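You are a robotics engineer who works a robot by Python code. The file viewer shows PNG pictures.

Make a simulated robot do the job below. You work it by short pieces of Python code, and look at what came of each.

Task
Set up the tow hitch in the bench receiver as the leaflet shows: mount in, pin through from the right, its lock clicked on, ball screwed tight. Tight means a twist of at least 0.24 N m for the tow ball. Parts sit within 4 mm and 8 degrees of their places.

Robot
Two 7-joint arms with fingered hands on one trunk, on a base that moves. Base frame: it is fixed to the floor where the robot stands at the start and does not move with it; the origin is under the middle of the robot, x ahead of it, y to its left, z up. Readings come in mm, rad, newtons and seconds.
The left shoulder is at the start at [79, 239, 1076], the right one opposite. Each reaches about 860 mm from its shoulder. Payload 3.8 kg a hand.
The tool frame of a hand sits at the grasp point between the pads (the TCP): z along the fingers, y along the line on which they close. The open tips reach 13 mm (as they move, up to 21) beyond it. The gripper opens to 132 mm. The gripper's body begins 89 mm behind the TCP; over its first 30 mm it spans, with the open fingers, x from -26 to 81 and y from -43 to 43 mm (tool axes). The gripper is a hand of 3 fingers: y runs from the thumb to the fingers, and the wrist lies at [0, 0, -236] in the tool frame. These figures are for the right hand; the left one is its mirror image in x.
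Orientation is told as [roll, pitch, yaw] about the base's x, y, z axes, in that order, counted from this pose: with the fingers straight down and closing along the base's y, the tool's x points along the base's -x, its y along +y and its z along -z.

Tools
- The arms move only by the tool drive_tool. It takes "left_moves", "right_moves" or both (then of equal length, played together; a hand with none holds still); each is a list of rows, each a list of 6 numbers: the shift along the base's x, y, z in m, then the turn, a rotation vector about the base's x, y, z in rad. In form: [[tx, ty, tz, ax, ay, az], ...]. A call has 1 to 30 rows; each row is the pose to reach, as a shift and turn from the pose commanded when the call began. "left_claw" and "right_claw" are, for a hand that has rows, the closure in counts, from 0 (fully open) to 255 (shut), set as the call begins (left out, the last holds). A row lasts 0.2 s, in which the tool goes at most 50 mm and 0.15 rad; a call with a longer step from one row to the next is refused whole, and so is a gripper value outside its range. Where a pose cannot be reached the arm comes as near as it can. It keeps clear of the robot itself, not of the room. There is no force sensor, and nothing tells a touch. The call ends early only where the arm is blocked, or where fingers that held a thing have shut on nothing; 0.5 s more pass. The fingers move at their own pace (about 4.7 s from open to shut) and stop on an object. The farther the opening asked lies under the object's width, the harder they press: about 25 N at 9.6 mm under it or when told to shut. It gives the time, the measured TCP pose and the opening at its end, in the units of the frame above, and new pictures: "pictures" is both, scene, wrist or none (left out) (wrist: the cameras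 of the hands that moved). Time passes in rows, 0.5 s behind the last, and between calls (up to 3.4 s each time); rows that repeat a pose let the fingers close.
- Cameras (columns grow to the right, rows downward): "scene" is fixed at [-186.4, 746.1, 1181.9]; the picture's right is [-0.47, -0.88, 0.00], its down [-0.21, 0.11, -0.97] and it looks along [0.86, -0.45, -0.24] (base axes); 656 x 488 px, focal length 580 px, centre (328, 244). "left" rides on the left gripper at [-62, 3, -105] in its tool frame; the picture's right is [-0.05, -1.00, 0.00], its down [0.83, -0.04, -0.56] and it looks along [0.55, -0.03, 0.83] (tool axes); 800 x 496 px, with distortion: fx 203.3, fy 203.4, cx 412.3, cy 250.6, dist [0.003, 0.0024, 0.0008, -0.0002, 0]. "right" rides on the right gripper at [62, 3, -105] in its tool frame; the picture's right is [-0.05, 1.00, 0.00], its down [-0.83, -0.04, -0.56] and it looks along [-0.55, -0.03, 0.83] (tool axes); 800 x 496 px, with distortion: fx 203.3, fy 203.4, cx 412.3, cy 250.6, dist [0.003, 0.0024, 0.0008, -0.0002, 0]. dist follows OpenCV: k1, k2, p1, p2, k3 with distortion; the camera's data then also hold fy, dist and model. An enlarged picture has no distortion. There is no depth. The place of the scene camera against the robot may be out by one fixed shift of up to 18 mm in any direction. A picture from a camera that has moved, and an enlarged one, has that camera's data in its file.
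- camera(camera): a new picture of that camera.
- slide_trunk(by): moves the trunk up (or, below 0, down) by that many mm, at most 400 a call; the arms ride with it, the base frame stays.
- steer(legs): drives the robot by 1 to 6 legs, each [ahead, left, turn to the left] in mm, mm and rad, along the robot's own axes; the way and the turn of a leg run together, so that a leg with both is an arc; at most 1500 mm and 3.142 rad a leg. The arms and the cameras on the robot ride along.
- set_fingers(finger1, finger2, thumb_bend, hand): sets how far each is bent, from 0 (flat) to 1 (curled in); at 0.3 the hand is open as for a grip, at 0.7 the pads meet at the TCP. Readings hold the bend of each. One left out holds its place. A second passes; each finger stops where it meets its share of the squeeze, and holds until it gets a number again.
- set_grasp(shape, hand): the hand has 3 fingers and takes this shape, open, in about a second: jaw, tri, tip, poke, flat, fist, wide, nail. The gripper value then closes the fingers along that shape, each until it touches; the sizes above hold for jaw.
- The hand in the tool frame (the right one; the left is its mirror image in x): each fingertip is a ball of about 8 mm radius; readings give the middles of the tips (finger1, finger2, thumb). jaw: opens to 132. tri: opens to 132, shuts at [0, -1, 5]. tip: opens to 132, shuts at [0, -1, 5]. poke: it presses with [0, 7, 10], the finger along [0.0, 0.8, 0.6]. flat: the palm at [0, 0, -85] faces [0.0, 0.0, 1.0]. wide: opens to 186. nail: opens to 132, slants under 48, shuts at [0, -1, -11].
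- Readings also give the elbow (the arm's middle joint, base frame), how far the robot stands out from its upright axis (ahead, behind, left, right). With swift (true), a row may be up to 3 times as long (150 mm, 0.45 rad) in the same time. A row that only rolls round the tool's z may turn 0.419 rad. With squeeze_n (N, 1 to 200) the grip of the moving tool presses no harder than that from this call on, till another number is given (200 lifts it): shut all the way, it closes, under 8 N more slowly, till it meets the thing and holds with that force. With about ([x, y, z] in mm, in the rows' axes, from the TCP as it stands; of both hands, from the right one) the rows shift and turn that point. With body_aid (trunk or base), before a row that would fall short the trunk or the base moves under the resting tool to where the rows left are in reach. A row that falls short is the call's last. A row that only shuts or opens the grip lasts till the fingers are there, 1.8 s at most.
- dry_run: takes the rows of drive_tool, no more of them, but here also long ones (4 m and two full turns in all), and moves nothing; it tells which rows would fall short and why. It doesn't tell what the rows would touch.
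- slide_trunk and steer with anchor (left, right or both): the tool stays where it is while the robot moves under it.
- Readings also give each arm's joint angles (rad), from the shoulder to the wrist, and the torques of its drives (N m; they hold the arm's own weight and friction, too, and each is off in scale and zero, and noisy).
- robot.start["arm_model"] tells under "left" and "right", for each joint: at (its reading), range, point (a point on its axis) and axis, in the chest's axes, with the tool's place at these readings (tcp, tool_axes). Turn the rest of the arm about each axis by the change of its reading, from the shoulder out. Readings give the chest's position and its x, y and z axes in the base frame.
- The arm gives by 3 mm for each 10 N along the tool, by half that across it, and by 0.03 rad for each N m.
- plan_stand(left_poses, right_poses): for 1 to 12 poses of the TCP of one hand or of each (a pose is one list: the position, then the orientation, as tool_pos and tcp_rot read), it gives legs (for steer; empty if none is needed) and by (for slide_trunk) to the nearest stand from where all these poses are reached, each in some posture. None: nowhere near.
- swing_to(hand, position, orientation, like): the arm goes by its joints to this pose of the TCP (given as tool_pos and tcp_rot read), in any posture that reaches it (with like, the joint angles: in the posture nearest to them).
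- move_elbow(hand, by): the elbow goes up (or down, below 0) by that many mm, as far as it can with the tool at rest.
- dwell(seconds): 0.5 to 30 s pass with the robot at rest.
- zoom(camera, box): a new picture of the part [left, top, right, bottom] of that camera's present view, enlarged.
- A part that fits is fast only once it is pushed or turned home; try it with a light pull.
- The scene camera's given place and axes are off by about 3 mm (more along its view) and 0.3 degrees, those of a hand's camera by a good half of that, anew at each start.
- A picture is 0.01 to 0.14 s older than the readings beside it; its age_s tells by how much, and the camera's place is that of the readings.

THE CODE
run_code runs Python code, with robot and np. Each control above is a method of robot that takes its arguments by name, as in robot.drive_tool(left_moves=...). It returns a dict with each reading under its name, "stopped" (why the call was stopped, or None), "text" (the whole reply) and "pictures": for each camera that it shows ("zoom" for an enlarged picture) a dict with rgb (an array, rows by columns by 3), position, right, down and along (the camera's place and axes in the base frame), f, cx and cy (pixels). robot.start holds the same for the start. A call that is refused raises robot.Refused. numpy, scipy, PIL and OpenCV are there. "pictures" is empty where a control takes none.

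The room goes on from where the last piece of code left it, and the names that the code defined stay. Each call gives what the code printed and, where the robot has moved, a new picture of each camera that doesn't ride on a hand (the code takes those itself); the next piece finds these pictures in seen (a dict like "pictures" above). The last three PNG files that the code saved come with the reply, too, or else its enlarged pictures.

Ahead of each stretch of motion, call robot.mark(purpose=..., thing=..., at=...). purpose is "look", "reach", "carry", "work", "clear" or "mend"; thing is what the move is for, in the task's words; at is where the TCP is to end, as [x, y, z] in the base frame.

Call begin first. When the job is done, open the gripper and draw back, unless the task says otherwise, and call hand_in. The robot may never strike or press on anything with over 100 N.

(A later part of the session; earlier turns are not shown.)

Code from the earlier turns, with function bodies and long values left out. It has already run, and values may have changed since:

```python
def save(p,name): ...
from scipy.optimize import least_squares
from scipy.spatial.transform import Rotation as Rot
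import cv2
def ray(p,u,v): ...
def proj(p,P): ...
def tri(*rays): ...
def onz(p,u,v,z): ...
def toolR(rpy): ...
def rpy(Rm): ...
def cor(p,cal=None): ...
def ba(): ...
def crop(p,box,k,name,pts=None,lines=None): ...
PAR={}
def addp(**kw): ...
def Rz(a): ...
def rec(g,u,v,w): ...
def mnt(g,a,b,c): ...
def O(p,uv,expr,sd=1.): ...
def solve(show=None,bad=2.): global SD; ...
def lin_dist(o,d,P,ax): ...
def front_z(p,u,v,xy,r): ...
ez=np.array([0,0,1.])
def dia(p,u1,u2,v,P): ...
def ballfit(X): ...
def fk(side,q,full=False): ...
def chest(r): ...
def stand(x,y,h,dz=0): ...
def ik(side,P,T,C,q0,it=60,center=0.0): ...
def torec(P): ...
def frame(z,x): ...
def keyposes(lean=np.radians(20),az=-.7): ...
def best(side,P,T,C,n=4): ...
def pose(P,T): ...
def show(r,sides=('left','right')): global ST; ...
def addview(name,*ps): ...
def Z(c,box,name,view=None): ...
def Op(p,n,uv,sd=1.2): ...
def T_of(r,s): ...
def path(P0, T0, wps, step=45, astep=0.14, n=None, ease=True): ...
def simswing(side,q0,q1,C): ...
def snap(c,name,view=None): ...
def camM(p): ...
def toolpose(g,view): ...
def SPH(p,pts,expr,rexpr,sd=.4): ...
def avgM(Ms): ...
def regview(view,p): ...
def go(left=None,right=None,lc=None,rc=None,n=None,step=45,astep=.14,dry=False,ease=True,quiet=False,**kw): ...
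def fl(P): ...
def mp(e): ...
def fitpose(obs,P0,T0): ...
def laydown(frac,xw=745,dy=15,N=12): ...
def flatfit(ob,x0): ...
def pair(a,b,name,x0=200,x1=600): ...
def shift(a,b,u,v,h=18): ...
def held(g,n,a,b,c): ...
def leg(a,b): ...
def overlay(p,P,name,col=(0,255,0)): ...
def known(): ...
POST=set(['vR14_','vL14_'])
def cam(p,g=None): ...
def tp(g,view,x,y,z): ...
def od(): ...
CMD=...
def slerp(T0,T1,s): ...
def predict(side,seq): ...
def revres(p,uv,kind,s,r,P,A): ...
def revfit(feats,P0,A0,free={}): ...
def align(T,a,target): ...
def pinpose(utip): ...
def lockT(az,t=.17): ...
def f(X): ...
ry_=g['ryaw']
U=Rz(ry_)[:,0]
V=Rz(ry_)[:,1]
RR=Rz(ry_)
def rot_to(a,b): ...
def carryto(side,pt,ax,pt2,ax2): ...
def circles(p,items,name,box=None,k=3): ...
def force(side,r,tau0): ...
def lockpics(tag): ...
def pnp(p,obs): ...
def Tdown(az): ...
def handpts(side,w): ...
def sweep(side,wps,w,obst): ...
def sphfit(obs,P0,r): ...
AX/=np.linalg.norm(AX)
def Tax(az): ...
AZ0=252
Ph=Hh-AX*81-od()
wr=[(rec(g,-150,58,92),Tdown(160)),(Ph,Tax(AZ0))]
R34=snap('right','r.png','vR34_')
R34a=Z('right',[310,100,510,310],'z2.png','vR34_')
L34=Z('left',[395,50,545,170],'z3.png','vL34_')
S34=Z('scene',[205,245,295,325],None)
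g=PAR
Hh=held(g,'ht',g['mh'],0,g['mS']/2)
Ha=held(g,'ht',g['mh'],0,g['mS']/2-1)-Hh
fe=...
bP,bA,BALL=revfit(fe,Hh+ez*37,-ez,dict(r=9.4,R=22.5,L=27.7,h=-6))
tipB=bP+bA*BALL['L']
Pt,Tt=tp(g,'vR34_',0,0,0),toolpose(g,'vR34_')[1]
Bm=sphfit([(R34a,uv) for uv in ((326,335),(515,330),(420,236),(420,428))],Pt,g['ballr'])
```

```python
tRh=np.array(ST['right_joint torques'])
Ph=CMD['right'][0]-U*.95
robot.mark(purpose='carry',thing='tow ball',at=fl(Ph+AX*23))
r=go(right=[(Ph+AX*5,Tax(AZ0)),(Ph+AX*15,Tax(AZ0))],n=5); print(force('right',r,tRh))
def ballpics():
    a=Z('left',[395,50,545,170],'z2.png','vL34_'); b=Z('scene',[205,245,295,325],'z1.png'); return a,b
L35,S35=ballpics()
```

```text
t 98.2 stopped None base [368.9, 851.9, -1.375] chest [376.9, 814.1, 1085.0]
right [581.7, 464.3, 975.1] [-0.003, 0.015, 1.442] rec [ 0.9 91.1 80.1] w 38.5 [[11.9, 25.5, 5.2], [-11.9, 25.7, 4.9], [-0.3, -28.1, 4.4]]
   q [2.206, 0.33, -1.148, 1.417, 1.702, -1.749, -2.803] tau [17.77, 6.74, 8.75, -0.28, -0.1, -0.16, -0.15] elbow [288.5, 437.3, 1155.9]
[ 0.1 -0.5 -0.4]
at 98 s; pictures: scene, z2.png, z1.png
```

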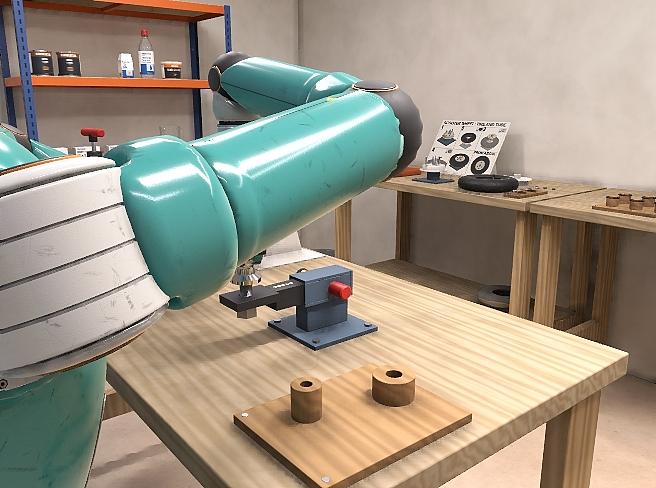

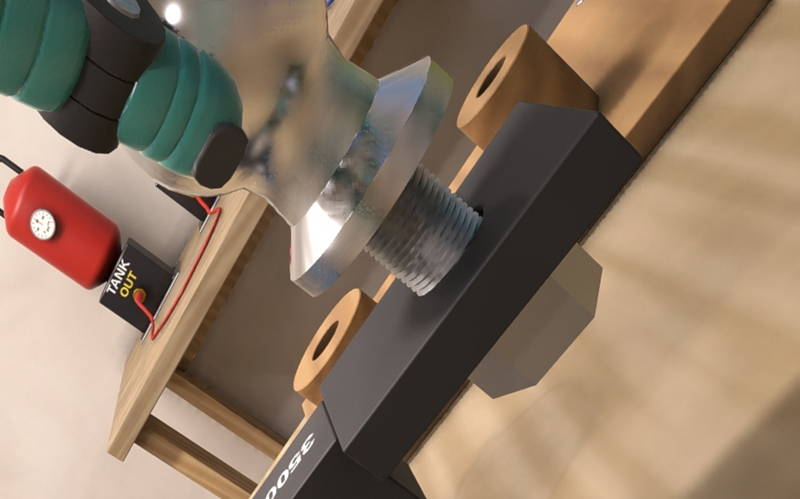

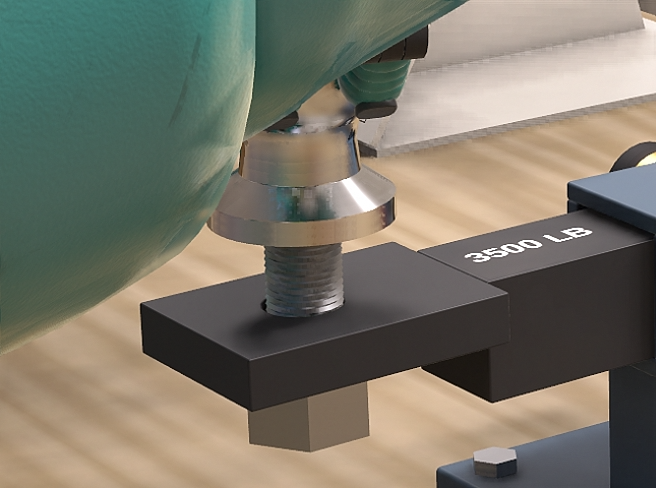

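```python
Ph=Ph+V*.4
r=go(right=[(Ph+AX*26,Tax(AZ0))],n=4); print(force('right',r,tRh))
L36,S36=ballpics()
def gap(p,u=300):
    # lower front edge of the collar in the scene picture, right of the stud
    out=[]
    for gp in np.arange(-1,30,.1):
        t=np.radians(np.linspace(-60,60,25)); f_=cam(p)['position']-Hh; f_-=Ha*(f_@Ha); f_/=np.linalg.norm(f_); s_=np.cross(Ha,f_)
        G_=cv2.cvtColor(p['rgb'],cv2.COLOR_RGB2GRAY).astype(np.float32) if gp==-1 else G_
        q=proj(cam(p),Hh-Ha*gp+22.6*(np.outer(np.cos(t),f_)+np.outer(np.sin(t),s_))).astype(np.float32)
        a=cv2.remap(G_,q[None,:,0],q[None,:,1]-1.5,1);b=cv2.remap(G_,q[None,:,0],q[None,:,1]+1.5,1)
        out.append((np.mean(np.log((a+10)/(b+10))),gp))
    return round(max(out)[1],1)
print(gap(S35),gap(S36))
```

```text
t 99.5 stopped None base [368.9, 851.9, -1.375] chest [377.0, 814.1, 1085.0]
right [581.2, 464.1, 963.9] [-0.003, 0.015, 1.442] rec [ 0.3 90.9 68.9] w 38.5 [[11.9, 25.5, 5.2], [-11.9, 25.7, 4.9], [-0.3, -28.1, 4.4]]
   q [2.185, 0.328, -1.159, 1.433, 1.688, -1.735, -2.794] tau [17.86, 6.56, 8.84, -0.47, -0.02, -0.14, -0.21] elbow [284.5, 432.0, 1148.0]
[ 0.1 -0.3 -0.1]
21.6 10.2
at 99 s; pictures: scene, z2.png, z1.png
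```

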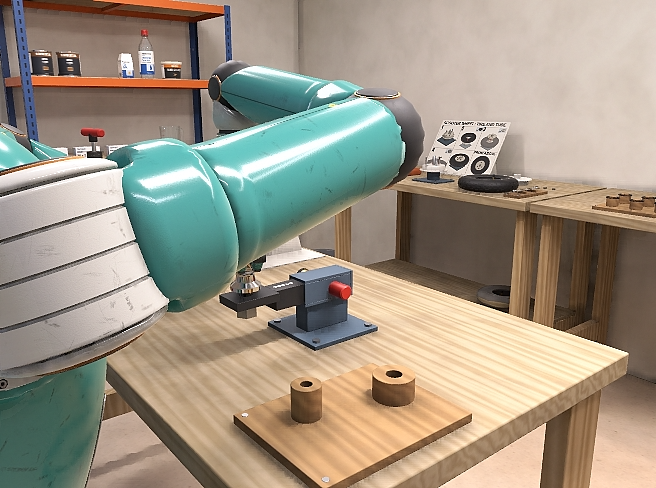

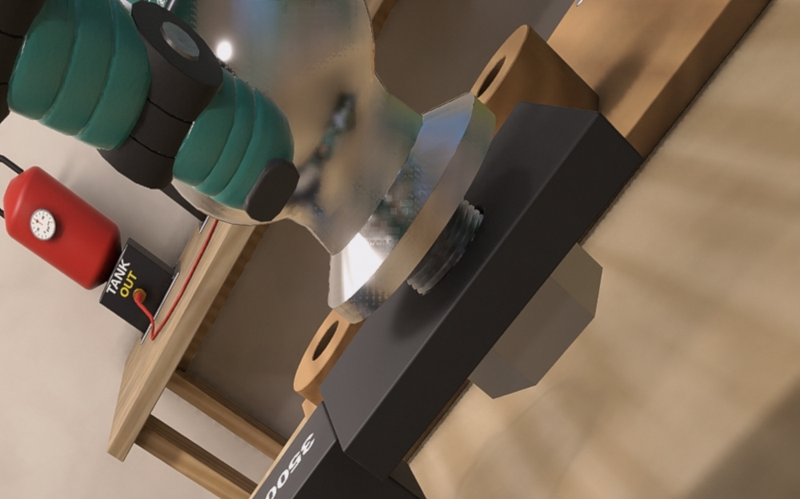

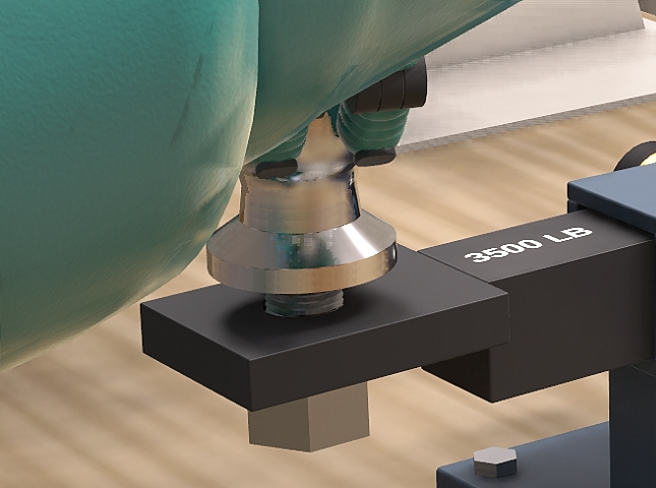

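```python
r=go(right=[(Ph+AX*35,Tax(AZ0))],n=4); print(force('right',r,tRh))
L37,S37=ballpics(); print(gap(S37))
```

```text
t 100.6 stopped None base [368.9, 851.9, -1.375] chest [376.2, 814.4, 1085.2]
right [579.2, 465.8, 960.2] [-0.006, 0.016, 1.442] rec [-1.3 93.  65.2] w 38.7 [[11.8, 26.1, 3.6], [-11.9, 25.7, 4.9], [-0.3, -28.1, 4.4]]
   q [2.176, 0.33, -1.161, 1.442, 1.677, -1.73, -2.793] tau [12.12, 4.77, 4.61, 0.51, -0.11, -0.23, -0.11] elbow [288.3, 434.0, 1147.8]
[ -0.2  -0.6 -14.1]
8.0
at 101 s; pictures: scene, z2.png, z1.png
```

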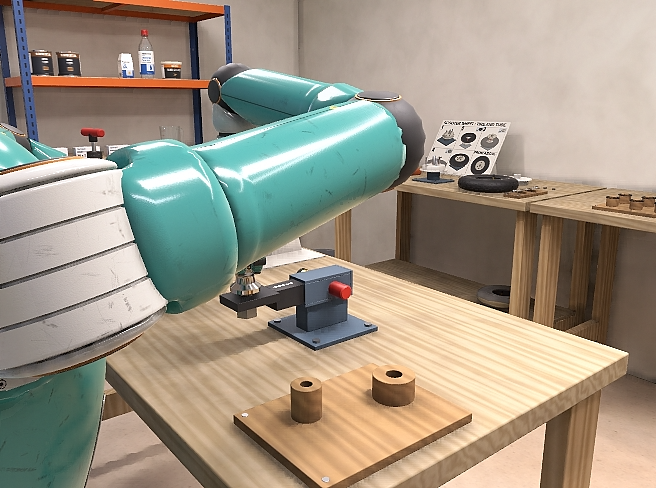

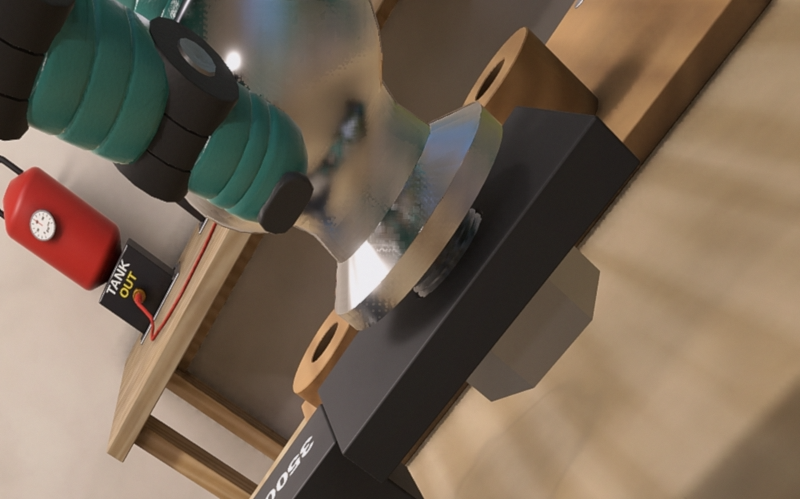

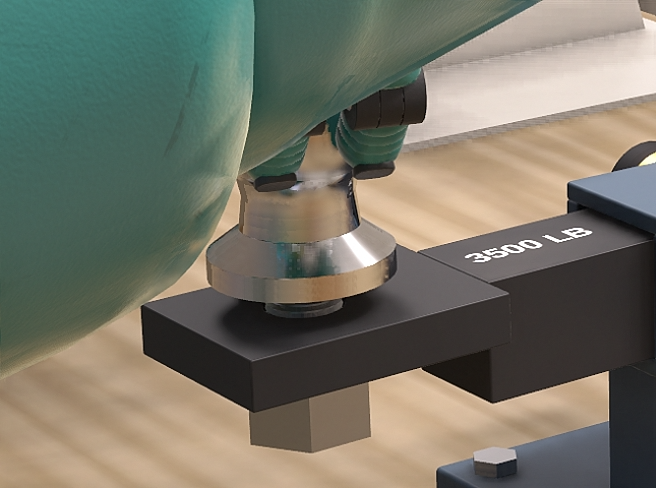

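```python
fe=[(S37,(205.5,268),'side',-3,22.6),(S37,(397.5,258),'side',-3,22.6),(S37,(300,303),'rim',0,22.6),(S37,(300,279),'rim',-5.95,22.6),(S37,(239,228),'side',-12,14.35),(S37,(360.5,222),'side',-12,14.35),(S37,(265,307),'side',6,9.25),(S37,(342.5,303),'side',6,9.25),
(L37,(490,112),'side',-3,22.6),(L37,(347,321),'side',-3,22.6),(L37,(478,211),'side',6,9.25),(L37,(418,294),'side',6,9.25)]
b2,a2,_=revfit(fe,Hh+ez*8,-ez); print(torec(b2),RR.T@a2)
R37a=Z('right',[310,100,510,310],'z3.png'); print(shift(R34a,R37a,420,195),shift(R34a,R37a,420,425))
def rollrows(a,n=None,dz=0):
    n=n or int(np.ceil(abs(a)/.41)); return [[*map(float,AX*dz*k/n/1000),*map(float,AX*a*k/n)] for k in range(1,n+1)]
print(robot.dry_run(right_moves=rollrows(5.65))['text'])
```

```text
res [ 0.5  0.6 -0.1  0.1  0.  -0.1 -0.2 -0.2  0.1  0.2  0.7  0.5]
sd [0.37  0.124 1.346 0.053 0.019]
[-0.463 92.279 21.591] [ 0.009 -0.02  -1.   ]
[1.34  1.851] [-1.466  3.926]
every row is in reach
right fingertips at the last pose, as now bent (base frame): [[563.0, 442.0, 951.0], [551.0, 463.0, 950.0], [604.0, 479.0, 950.0]]
at 101 s; pictures: scene, z3.png
```

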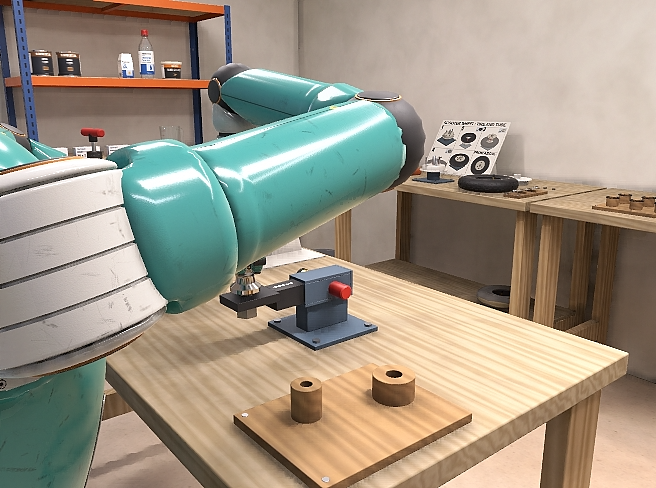

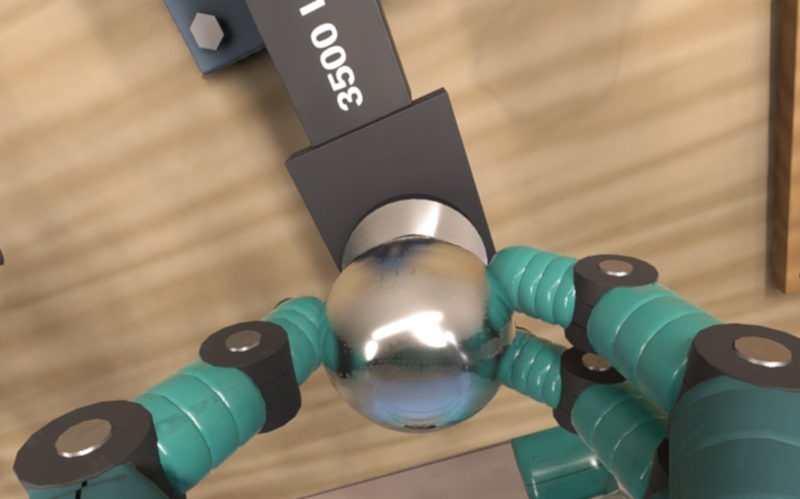

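```python
def roll(a,n=None,dz=0,**kw):
    r=robot.drive_tool(right_moves=rollrows(a,n,dz),**kw)
    CMD['right']=[CMD['right'][0]+AX*dz,Rot.from_rotvec(AX*a).as_matrix()@CMD['right'][1]]
    if r['stopped'] or 'short' in r['text']: print('!!!',r['text'])
    show(r,('right',)); print('F',force('right',r,tRh)); return r
robot.mark(purpose='work',thing='tow ball',at=fl(CMD['right'][0]))
r=roll(5.65)
L38,S38=ballpics(); print(gap(S38)); R38a=Z('right',[310,100,510,310],'z3.png')
```

```text
t 103.9 stopped None base [368.9, 851.9, -1.375] chest [375.1, 812.9, 1081.4]
right [580.1, 466.2, 956.7] [0.003, 0.016, 2.072] rec [-0.4 93.2 61.7] w 38.6 [[11.5, 25.2, 4.2], [-12.2, 25.3, 4.5], [-0.3, -28.1, 4.4]]
   q [2.45, 0.394, -1.529, 1.447, 1.998, -1.429, 2.782] tau [15.22, 7.76, 5.5, -2.14, -0.56, -0.34, -0.09] elbow [281.8, 455.8, 1221.3]
F [-1.  -3.6 -5.3]
7.0
at 104 s; pictures: scene, z2.png, z1.png, z3.png
```

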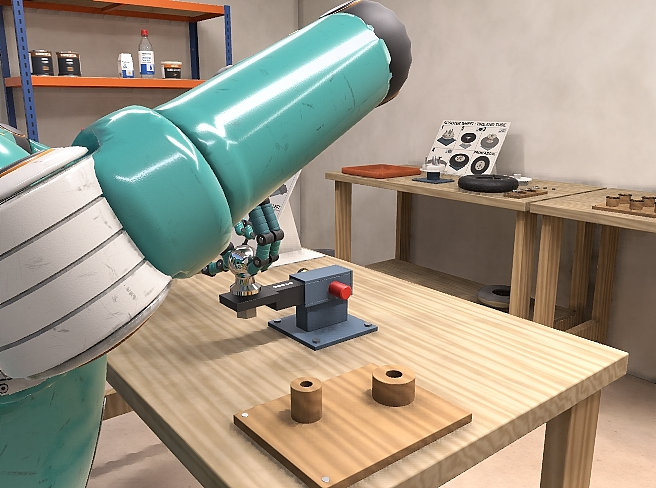

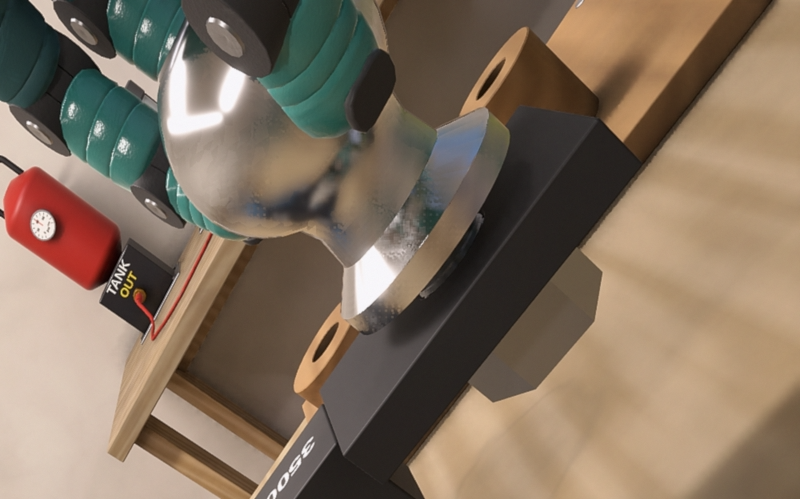

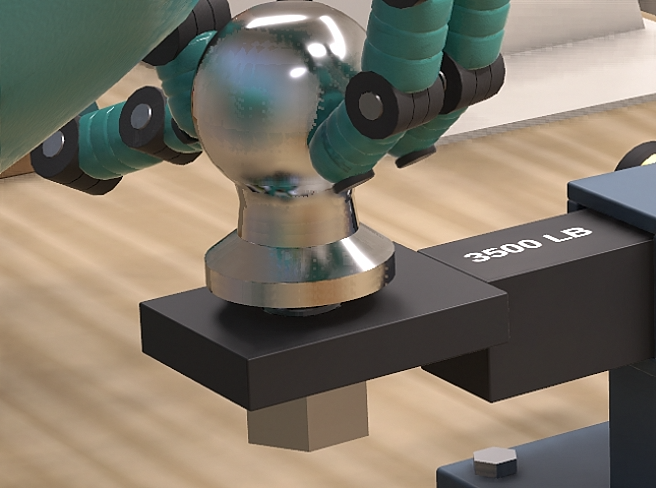

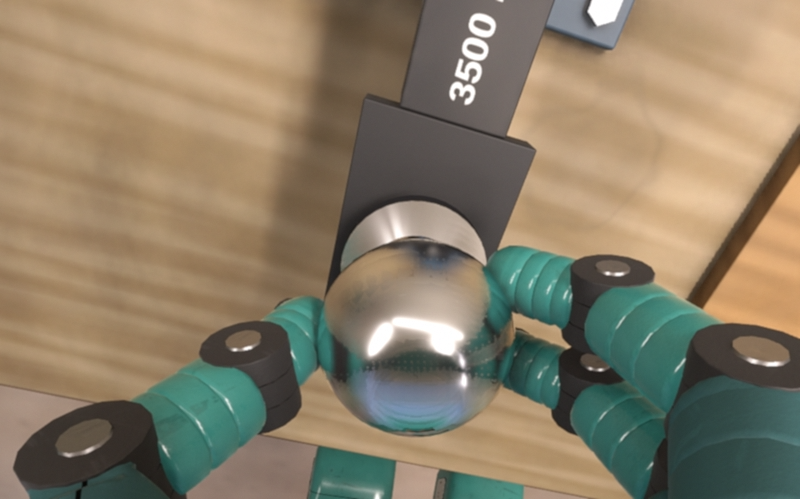

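```python
def grip(c):
    r=robot.drive_tool(right_moves=[[0,0,0,0,0,0]],right_claw=c); print('grip',r['clock'],r['right_gripper_width'],r['right_joint torques'][6],r['stopped']); return r
def rewind(gp,a=5.65):
    robot.mark(purpose='work',thing='tow ball',at=fl(Hh+ez*(gp+45)))
    r=grip(147); assert r['right_gripper_width']>51
    dz=CMD['right'][0][2]-(Hh[2]+gp+45.5)
    r=roll(-a,dz=dz); r=grip(255); assert 34<r['right_gripper_width']<46
rewind(7.0)
r=roll(5.65,dz=1.6)
L39,S39=ballpics(); print(gap(S39))
```

```text
grip 105.2 55.6 -0.16 None
t 108.4 stopped None base [368.9, 851.9, -1.375] chest [376.2, 813.8, 1081.6]
right [581.0, 465.3, 959.8] [-0.006, 0.014, 1.442] rec [ 0.3 92.2 64.8] w 55.9 [[12.1, 35.6, 4.7], [-12.2, 35.8, 4.8], [-0.2, -36.8, 4.0]]
   q [2.175, 0.323, -1.145, 1.433, 1.67, -1.745, -2.793] tau [15.15, 5.45, 7.05, -0.05, 0.17, -0.26, -0.16] elbow [288.5, 434.0, 1141.9]
F [-0.4  0.5 -6.3]
grip 110.3 38.9 -0.15 None
t 113.7 stopped None base [368.9, 851.9, -1.375] chest [376.7, 813.5, 1081.7]
right [580.9, 466.2, 958.5] [0.008, 0.016, 2.072] rec [ 0.4 93.1 63.5] w 37.6 [[11.5, 25.5, 4.7], [-12.3, 26.8, 5.7], [0.3, -28.0, 4.1]]
   q [2.45, 0.398, -1.532, 1.45, 2.0, -1.429, 2.78] tau [17.67, 9.37, 7.73, -3.44, -0.29, -0.63, -0.06] elbow [282.3, 455.4, 1224.7]
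F [-2.2 -2.6  3.1]
5.7
at 114 s; pictures: scene, z2.png, z1.png
```

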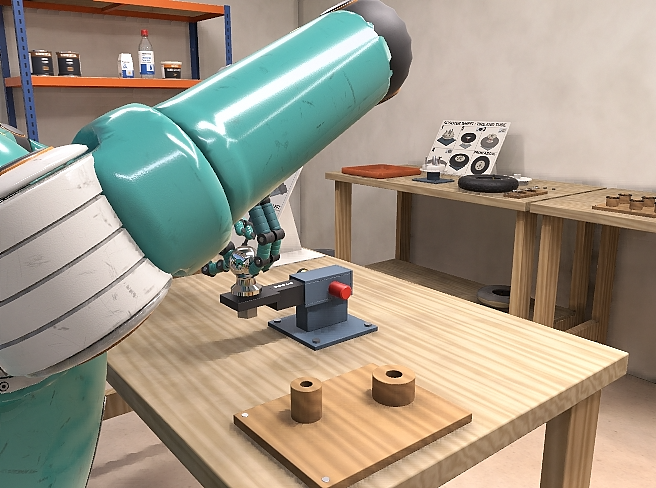

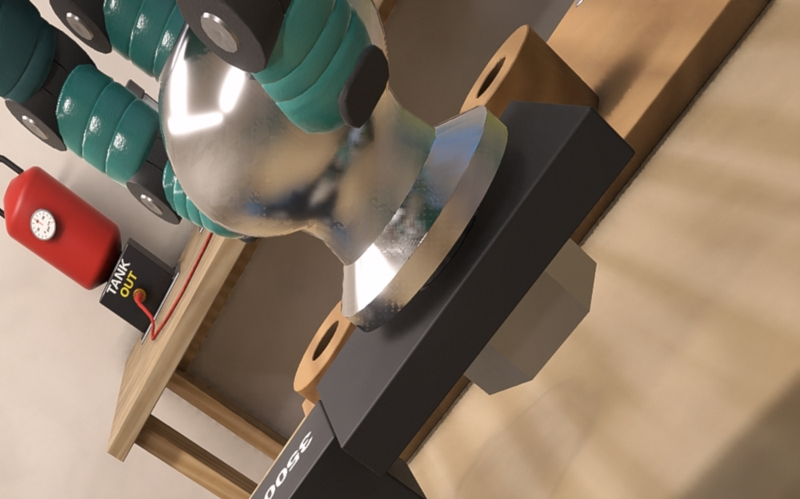

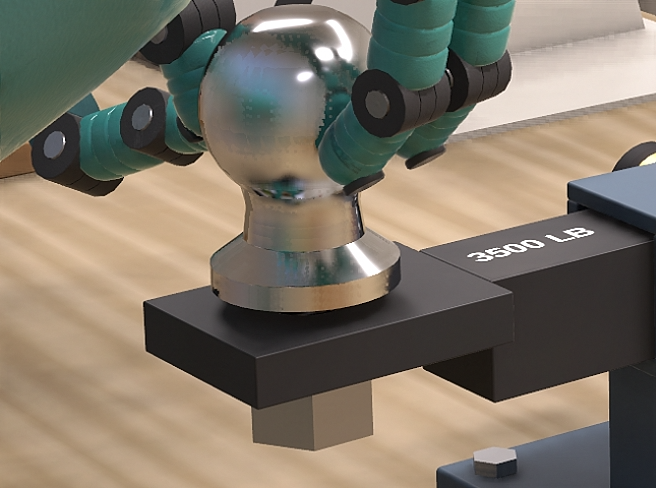

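```python
def gap2(Sp,Lp):
    # plate offset from corner tracking, then collar edge
    global Hh
    fs=[(S34,Sp,(141,304)),(S34,Sp,(252,410)),(S34,Sp,(249,443)),(S34,Sp,(368,436)),(L34,Lp,(600,268)),(L34,Lp,(495,396)),(L34,Lp,(535,384))]
    pts=[held(g,'ht',*mp(e)) for e in ('mPL,-mPW/2,mS/2','mPL,mPW/2,mS/2-mPT','mh,0,-12','mh,0,-12','mh+15,0,-12','mh-15,0,-12','mh-8,-14,-12')]
    sh=[shift(a,b,*uv,10) for a,b,uv in fs]
    f=lambda X:np.concatenate([proj(cam(a),P+X)[0]-proj(cam(a),P)[0]-s for (a,b,uv),P,s in zip(fs,pts,sh)])
    d=least_squares(f,np.zeros(3),loss='soft_l1').x
    H0=Hh; Hh=H0+d; gp=gap(Sp); Hh=H0
    print('plate offset',(RR.T@d).round(2),'gap',gp); return gp
for a,b in ((S36,L36),(S37,L37),(S38,L38),(S39,L39)): gap2(a,b)
```

```text
plate offset [ 0.27 -0.11 -0.12] gap 10.2
plate offset [ 0.32 -0.61 -0.36] gap 8.2
plate offset [ 1.27 -0.54 -0.35] gap 6.8
plate offset [-1.69  0.05  0.85] gap 5.3
at 114 s; pictures: none, as the robot has not moved
```

```python
def rewind(gp,a=5.65,side=np.zeros(3)):
    robot.mark(purpose='work',thing='tow ball',at=fl(Hh+ez*(gp+45)))
    r=grip(147); assert r['right_gripper_width']>51
    dz=CMD['right'][0][2]-(Hh[2]+gp+47.0)
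    rows=np.array(rollrows(-a,None,dz)); rows[:,:3]+=np.outer(np.arange(1,len(rows)+1)/len(rows),side/1000)
    r=robot.drive_tool(right_moves=rows.tolist()); CMD['right']=[CMD['right'][0]+AX*dz+side,Rot.from_rotvec(-AX*a).as_matrix()@CMD['right'][1]]
    assert not r['stopped']; print('back',r['right_joint angles'][6],r['right_joint torques'][6])
    r=grip(255); assert 34<r['right_gripper_width']<46
gp=5.3
for k in range(2):
    rewind(gp,side=(U*.6+V*.3) if k==0 else np.zeros(3))
    r=roll(5.65,dz=2.3)
    Lx,Sx=ballpics(); gp=gap2(Sx,Lx)
```

```text
grip 115.6 56.3 -0.18 None
back -2.787 -0.18
grip 120.9 39.0 -0.15 None
t 124.1 stopped None base [368.9, 851.9, -1.375] chest [376.5, 815.0, 1083.4]
right [582.5, 468.4, 958.7] [0.002, 0.014, 2.076] rec [ 2.4 94.9 63.7] w 39.0 [[12.4, 27.7, 4.7], [-11.1, 27.6, 5.0], [1.2, -27.3, 4.1]]
   q [2.433, 0.391, -1.51, 1.443, 1.984, -1.442, 2.784] tau [16.38, 9.24, 6.52, -2.22, -0.41, -0.84, -0.09] elbow [282.5, 451.7, 1219.4]
F [-3.1 -2.8 -0.9]
plate offset [ 0.55 -0.1  -0.13] gap 3.8
grip 125.9 55.4 -0.11 None
back -2.784 -0.19
grip 131.1 39.0 -0.19 None
t 134.4 stopped None base [368.9, 851.9, -1.375] chest [376.3, 815.0, 1082.9]
right [580.5, 467.4, 957.1] [0.006, 0.016, 2.067] rec [ 0.3 94.3 62.1] w 38.2 [[11.9, 26.8, 5.2], [-12.0, 27.2, 4.8], [-0.1, -27.8, 3.4]]
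   q [2.428, 0.394, -1.506, 1.45, 1.976, -1.443, 2.794] tau [16.96, 9.38, 6.58, -2.57, -0.65, -0.32, -0.06] elbow [281.1, 452.1, 1216.8]
F [-1.  -4.  -1.2]
plate offset [ 0.44 -0.41 -0.17] gap 2.4
at 134 s; pictures: scene, z2.png, z1.png
```

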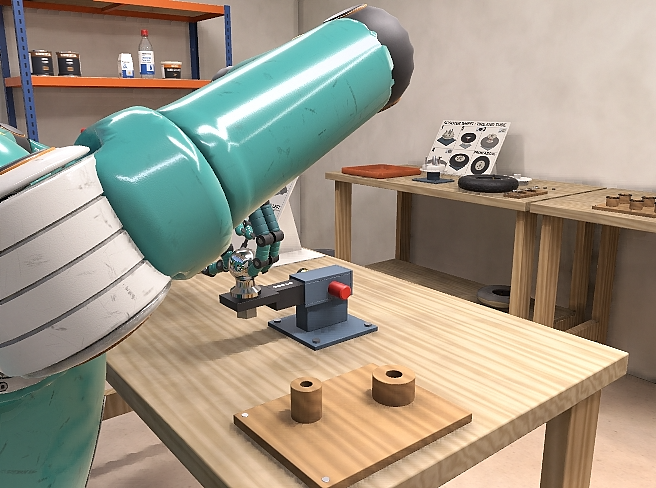

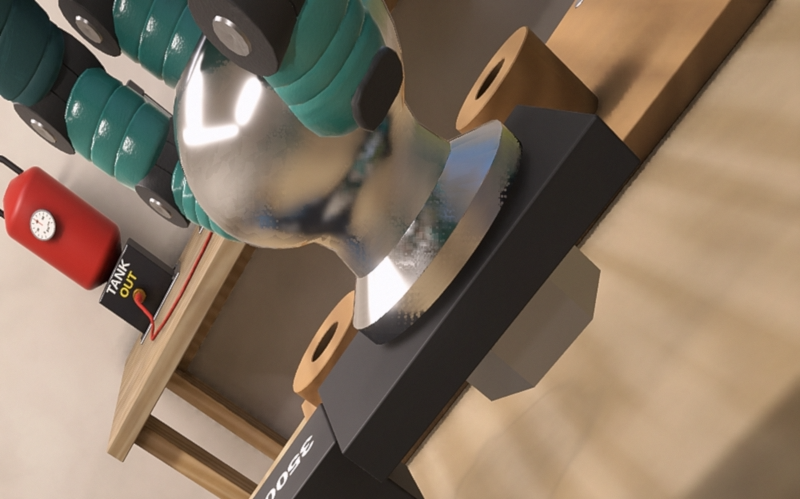

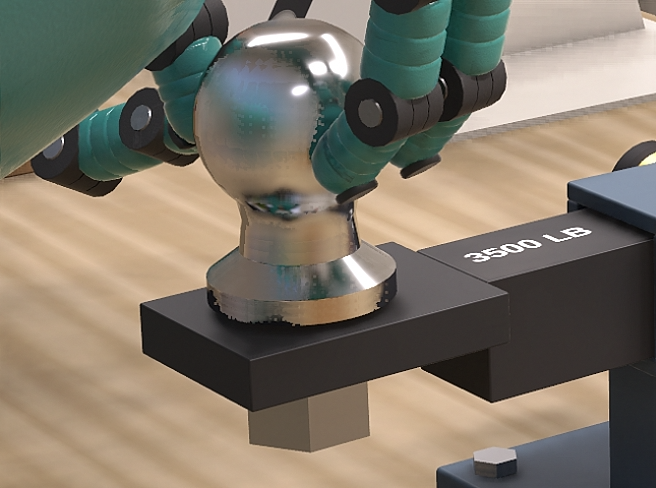

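```python
rewind(gp); r=roll(5.65,dz=2.3); Lx,Sx=ballpics(); gp=gap2(Sx,Lx)
if r['right_joint torques'][6]<0.05:
    rewind(.9); r=roll(2.8,dz=1.5); Lx,Sx=ballpics(); gp=gap2(Sx,Lx)
```

```text
grip 136.1 56.0 -0.1 None
back -2.794 -0.17
grip 140.7 39.6 -0.12 None
t 144.0 stopped None base [368.9, 851.9, -1.375] chest [374.7, 814.7, 1084.5]
right [579.7, 466.5, 956.6] [0.003, 0.014, 2.068] rec [-0.7 93.6 61.6] w 39.5 [[12.0, 27.6, 5.1], [-11.9, 26.2, 5.2], [0.6, -29.1, 4.2]]
   q [2.419, 0.394, -1.499, 1.45, 1.967, -1.449, 2.798] tau [14.41, 7.69, 5.07, -1.39, -0.49, -0.44, -0.1] elbow [283.4, 452.2, 1218.2]
F [-1.4 -3.2 -7.4]
plate offset [ 0.68 -0.48 -0.17] gap 2.8
grip 145.1 56.2 -0.19 None
back -2.787 -0.19
grip 149.7 40.2 -0.1 None
t 151.6 stopped None base [368.9, 851.9, -1.375] chest [375.5, 814.6, 1082.3]
right [580.7, 467.9, 953.9] [-0.006, -0.02, -1.361] rec [ 0.5 94.8 58.9] w 40.1 [[12.3, 25.8, 5.2], [-12.0, 27.4, 4.8], [-0.1, -28.7, 3.1]]
   q [2.267, 0.356, -1.286, 1.447, 1.777, -1.627, 0.002] tau [15.25, 7.11, 7.5, -0.97, -0.35, 0.35, 0.03] elbow [284.6, 435.3, 1171.8]
F [ 2.1 -2.  -5.3]
plate offset [ 2.54 -0.54 -0.31] gap 0.9
at 152 s; pictures: scene, z2.png, z1.png
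```

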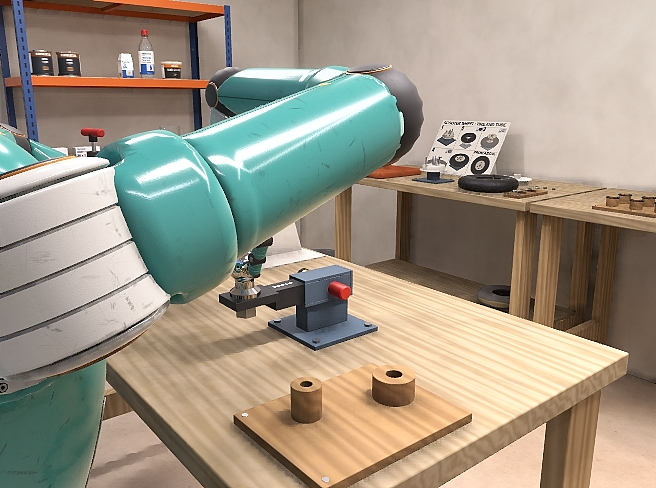

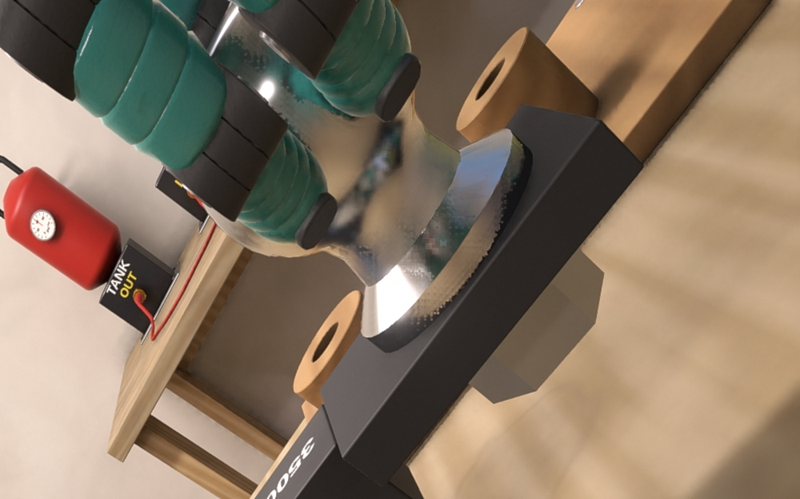

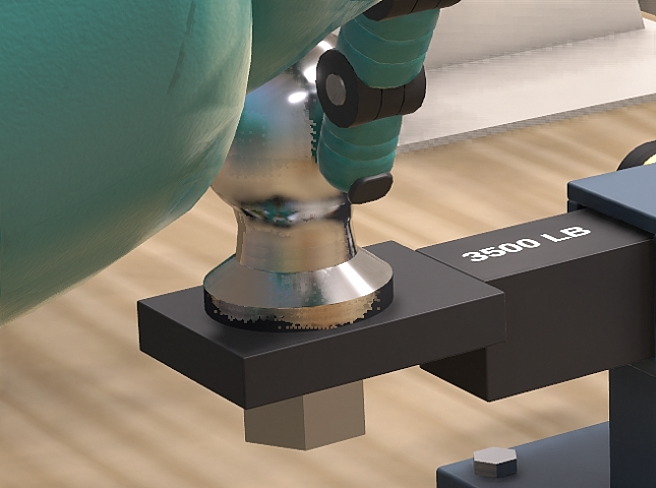

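```python
robot.mark(purpose='work',thing='tow ball',at=fl(CMD['right'][0]))
hist=[]
for k in range(3):
    r=roll(.4,n=2); hist.append(r['right_joint torques'][6])
    if hist[-1]>0.35: break
print(hist); Lx,Sx=ballpics(); Rx=Z('right',[310,100,510,310],'z3.png')
```

```text
t 152.3 stopped None base [368.9, 851.9, -1.375] chest [375.6, 814.9, 1082.3]
right [580.9, 467.9, 953.8] [0.0, -0.017, -1.747] rec [ 0.7 94.7 58.8] w 40.1 [[12.3, 25.8, 5.2], [-12.0, 27.4, 4.8], [-0.1, -28.7, 3.1]]
   q [2.272, 0.358, -1.295, 1.442, 1.789, -1.62, 0.384] tau [16.17, 8.29, 6.47, -1.96, -1.11, -0.1, 0.31] elbow [288.3, 436.7, 1173.2]
F [ 0.2 -5.3 -5.1]
t 153.0 stopped None base [368.9, 851.8, -1.375] chest [375.6, 814.1, 1083.2]
right [580.6, 464.7, 952.7] [0.006, -0.015, -2.142] rec [-0.2 91.6 57.7] w 38.9 [[12.0, 27.3, 6.1], [-12.1, 23.6, 5.0], [0.4, -27.8, 3.5]]
   q [2.283, 0.365, -1.326, 1.443, 1.808, -1.593, 0.77] tau [17.8, 7.24, 8.63, -1.13, 0.37, 0.47, 0.52] elbow [283.5, 438.1, 1174.1]
F [ 2.4  0.6 -0.6]
[0.31, 0.52]
at 153 s; pictures: scene, z2.png, z1.png, z3.png
```

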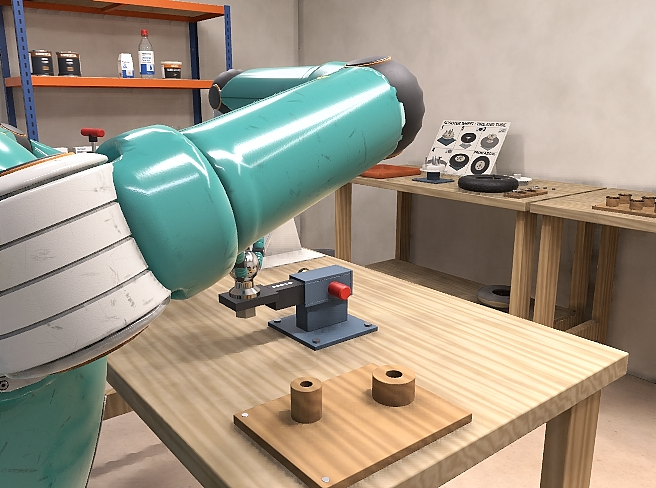

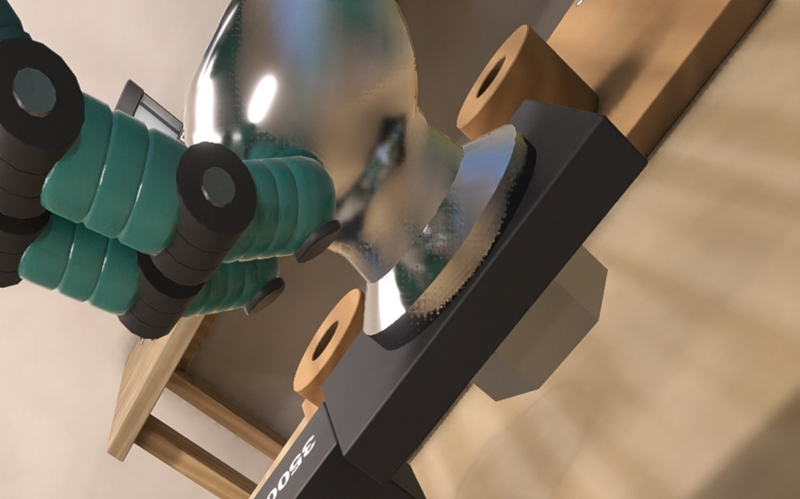

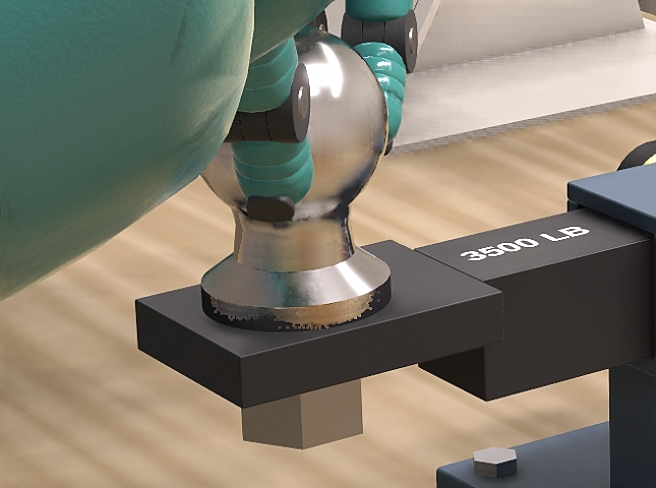

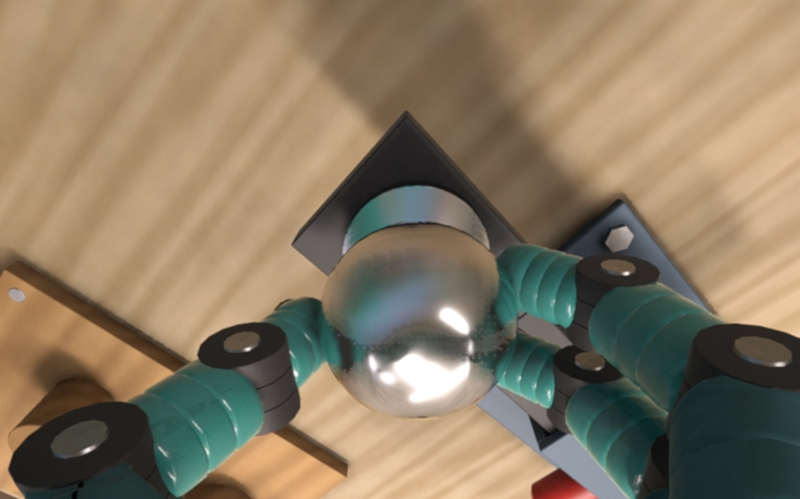

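```python
_=gap2(Sx,Lx)
POST.add('vR45_'); addview('vR45_',Rx); regview('vR45_',Rx)
Sy=Z('scene',[205,245,295,325],None); crop(Sy,(120,220,520,460),2,'z1.png'); crop(Lx,(300,80,670,499),2,'z2.png'); R45=snap('right','r.png','vR45_')
```

```text
plate offset [ 2.94  0.01 -0.13] gap 6.1
at 153 s; pictures: z1.png, z2.png, r.png
```

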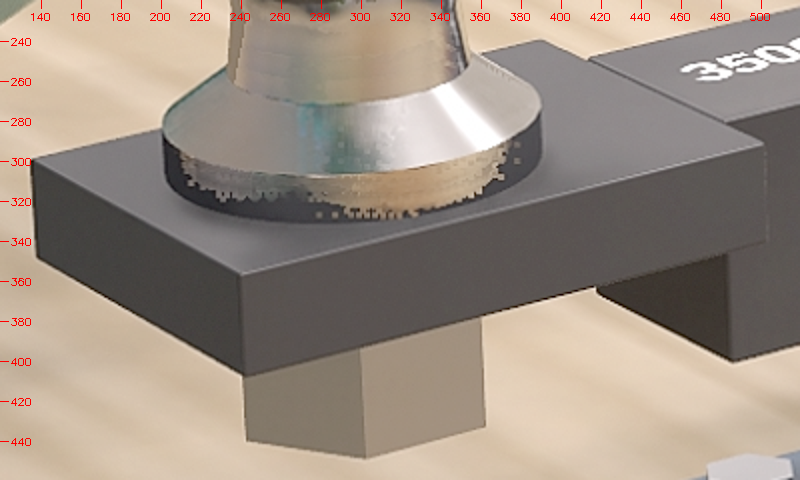

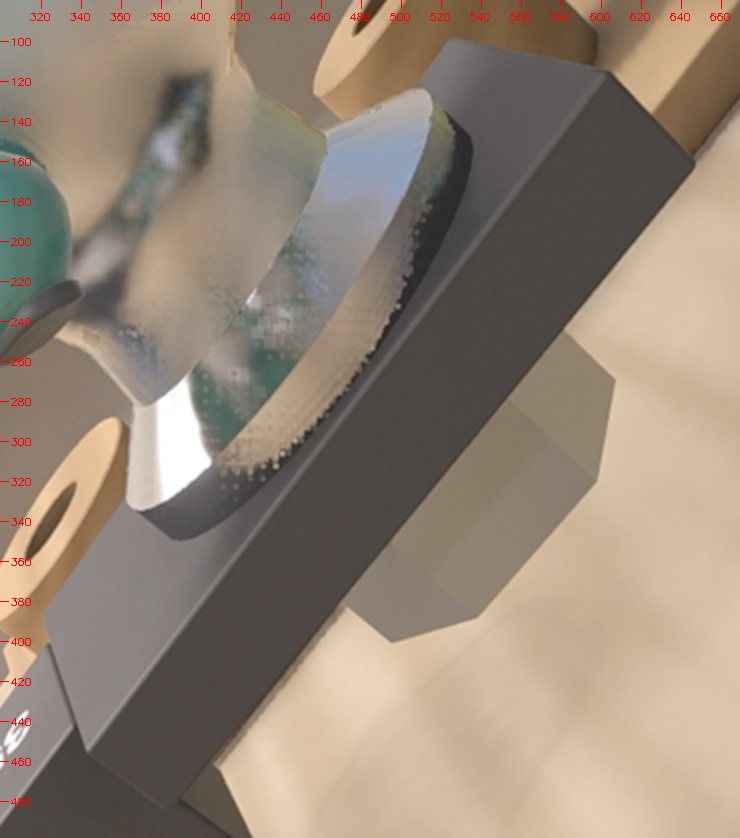

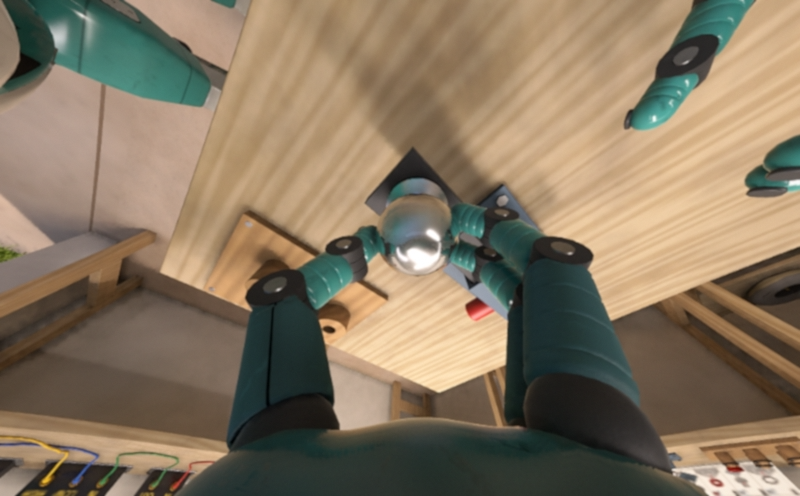

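```python
P,T=CMD['right']
robot.mark(purpose='work',thing='mount',at=fl(P-U*2.5))
r=go(right=[(P-U*2.5,Rot.from_rotvec(-AX*.045).as_matrix()@T)],n=2); print(force('right',r,tRh))
Lx,Sx=ballpics(); _=gap2(Sx,Lx)
```

```text
t 153.6 stopped None base [369.0, 851.9, -1.375] chest [376.5, 814.0, 1082.6]
right [579.9, 466.1, 952.7] [0.015, -0.013, -2.108] rec [-0.6 93.2 57.7] w 38.9 [[12.0, 27.3, 6.1], [-12.1, 23.6, 5.0], [-0.2, -27.3, 2.9]]
   q [2.278, 0.377, -1.321, 1.463, 1.801, -1.587, 0.744] tau [17.46, 8.04, 8.88, -1.23, 0.21, -1.01, 0.11] elbow [277.9, 433.4, 1175.9]
[-3.6  0.3  2.3]
plate offset [2.2  0.1  0.08] gap 6.1
at 154 s; pictures: scene, z2.png, z1.png
```

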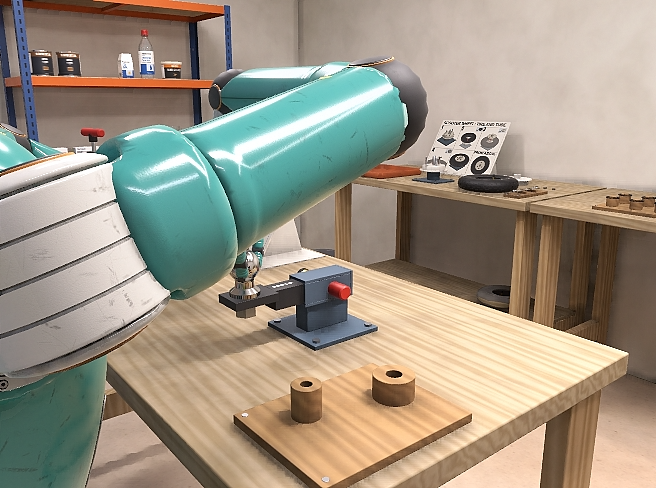

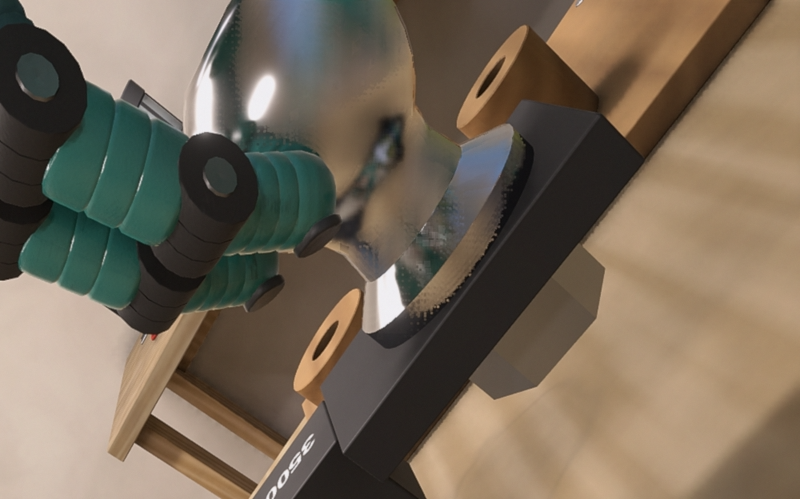

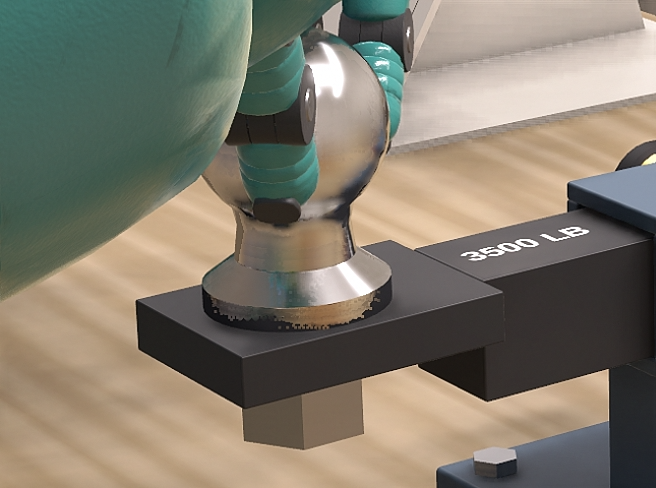

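```python
P,T=CMD['right']
r=go(right=[(P-U*2.0,Rot.from_rotvec(-AX*.033).as_matrix()@T)],n=2); print(force('right',r,tRh))
Lx,Sx=ballpics(); _=gap2(Sx,Lx)
```

```text
t 154.5 stopped None base [368.9, 851.9, -1.375] chest [376.3, 814.0, 1082.7]
right [576.5, 465.4, 951.5] [0.013, -0.012, -2.084] rec [-4.1 93.1 56.5] w 38.9 [[12.0, 27.3, 6.1], [-12.1, 23.6, 5.0], [-0.2, -27.3, 2.9]]
   q [2.274, 0.382, -1.318, 1.47, 1.799, -1.588, 0.719] tau [17.15, 8.99, 8.66, -0.64, 0.15, -0.9, -0.02] elbow [276.1, 436.1, 1176.3]
[-3.3  0.1  1.4]
plate offset [0.12 0.52 0.11] gap 6.1
at 154 s; pictures: scene, z2.png, z1.png
```

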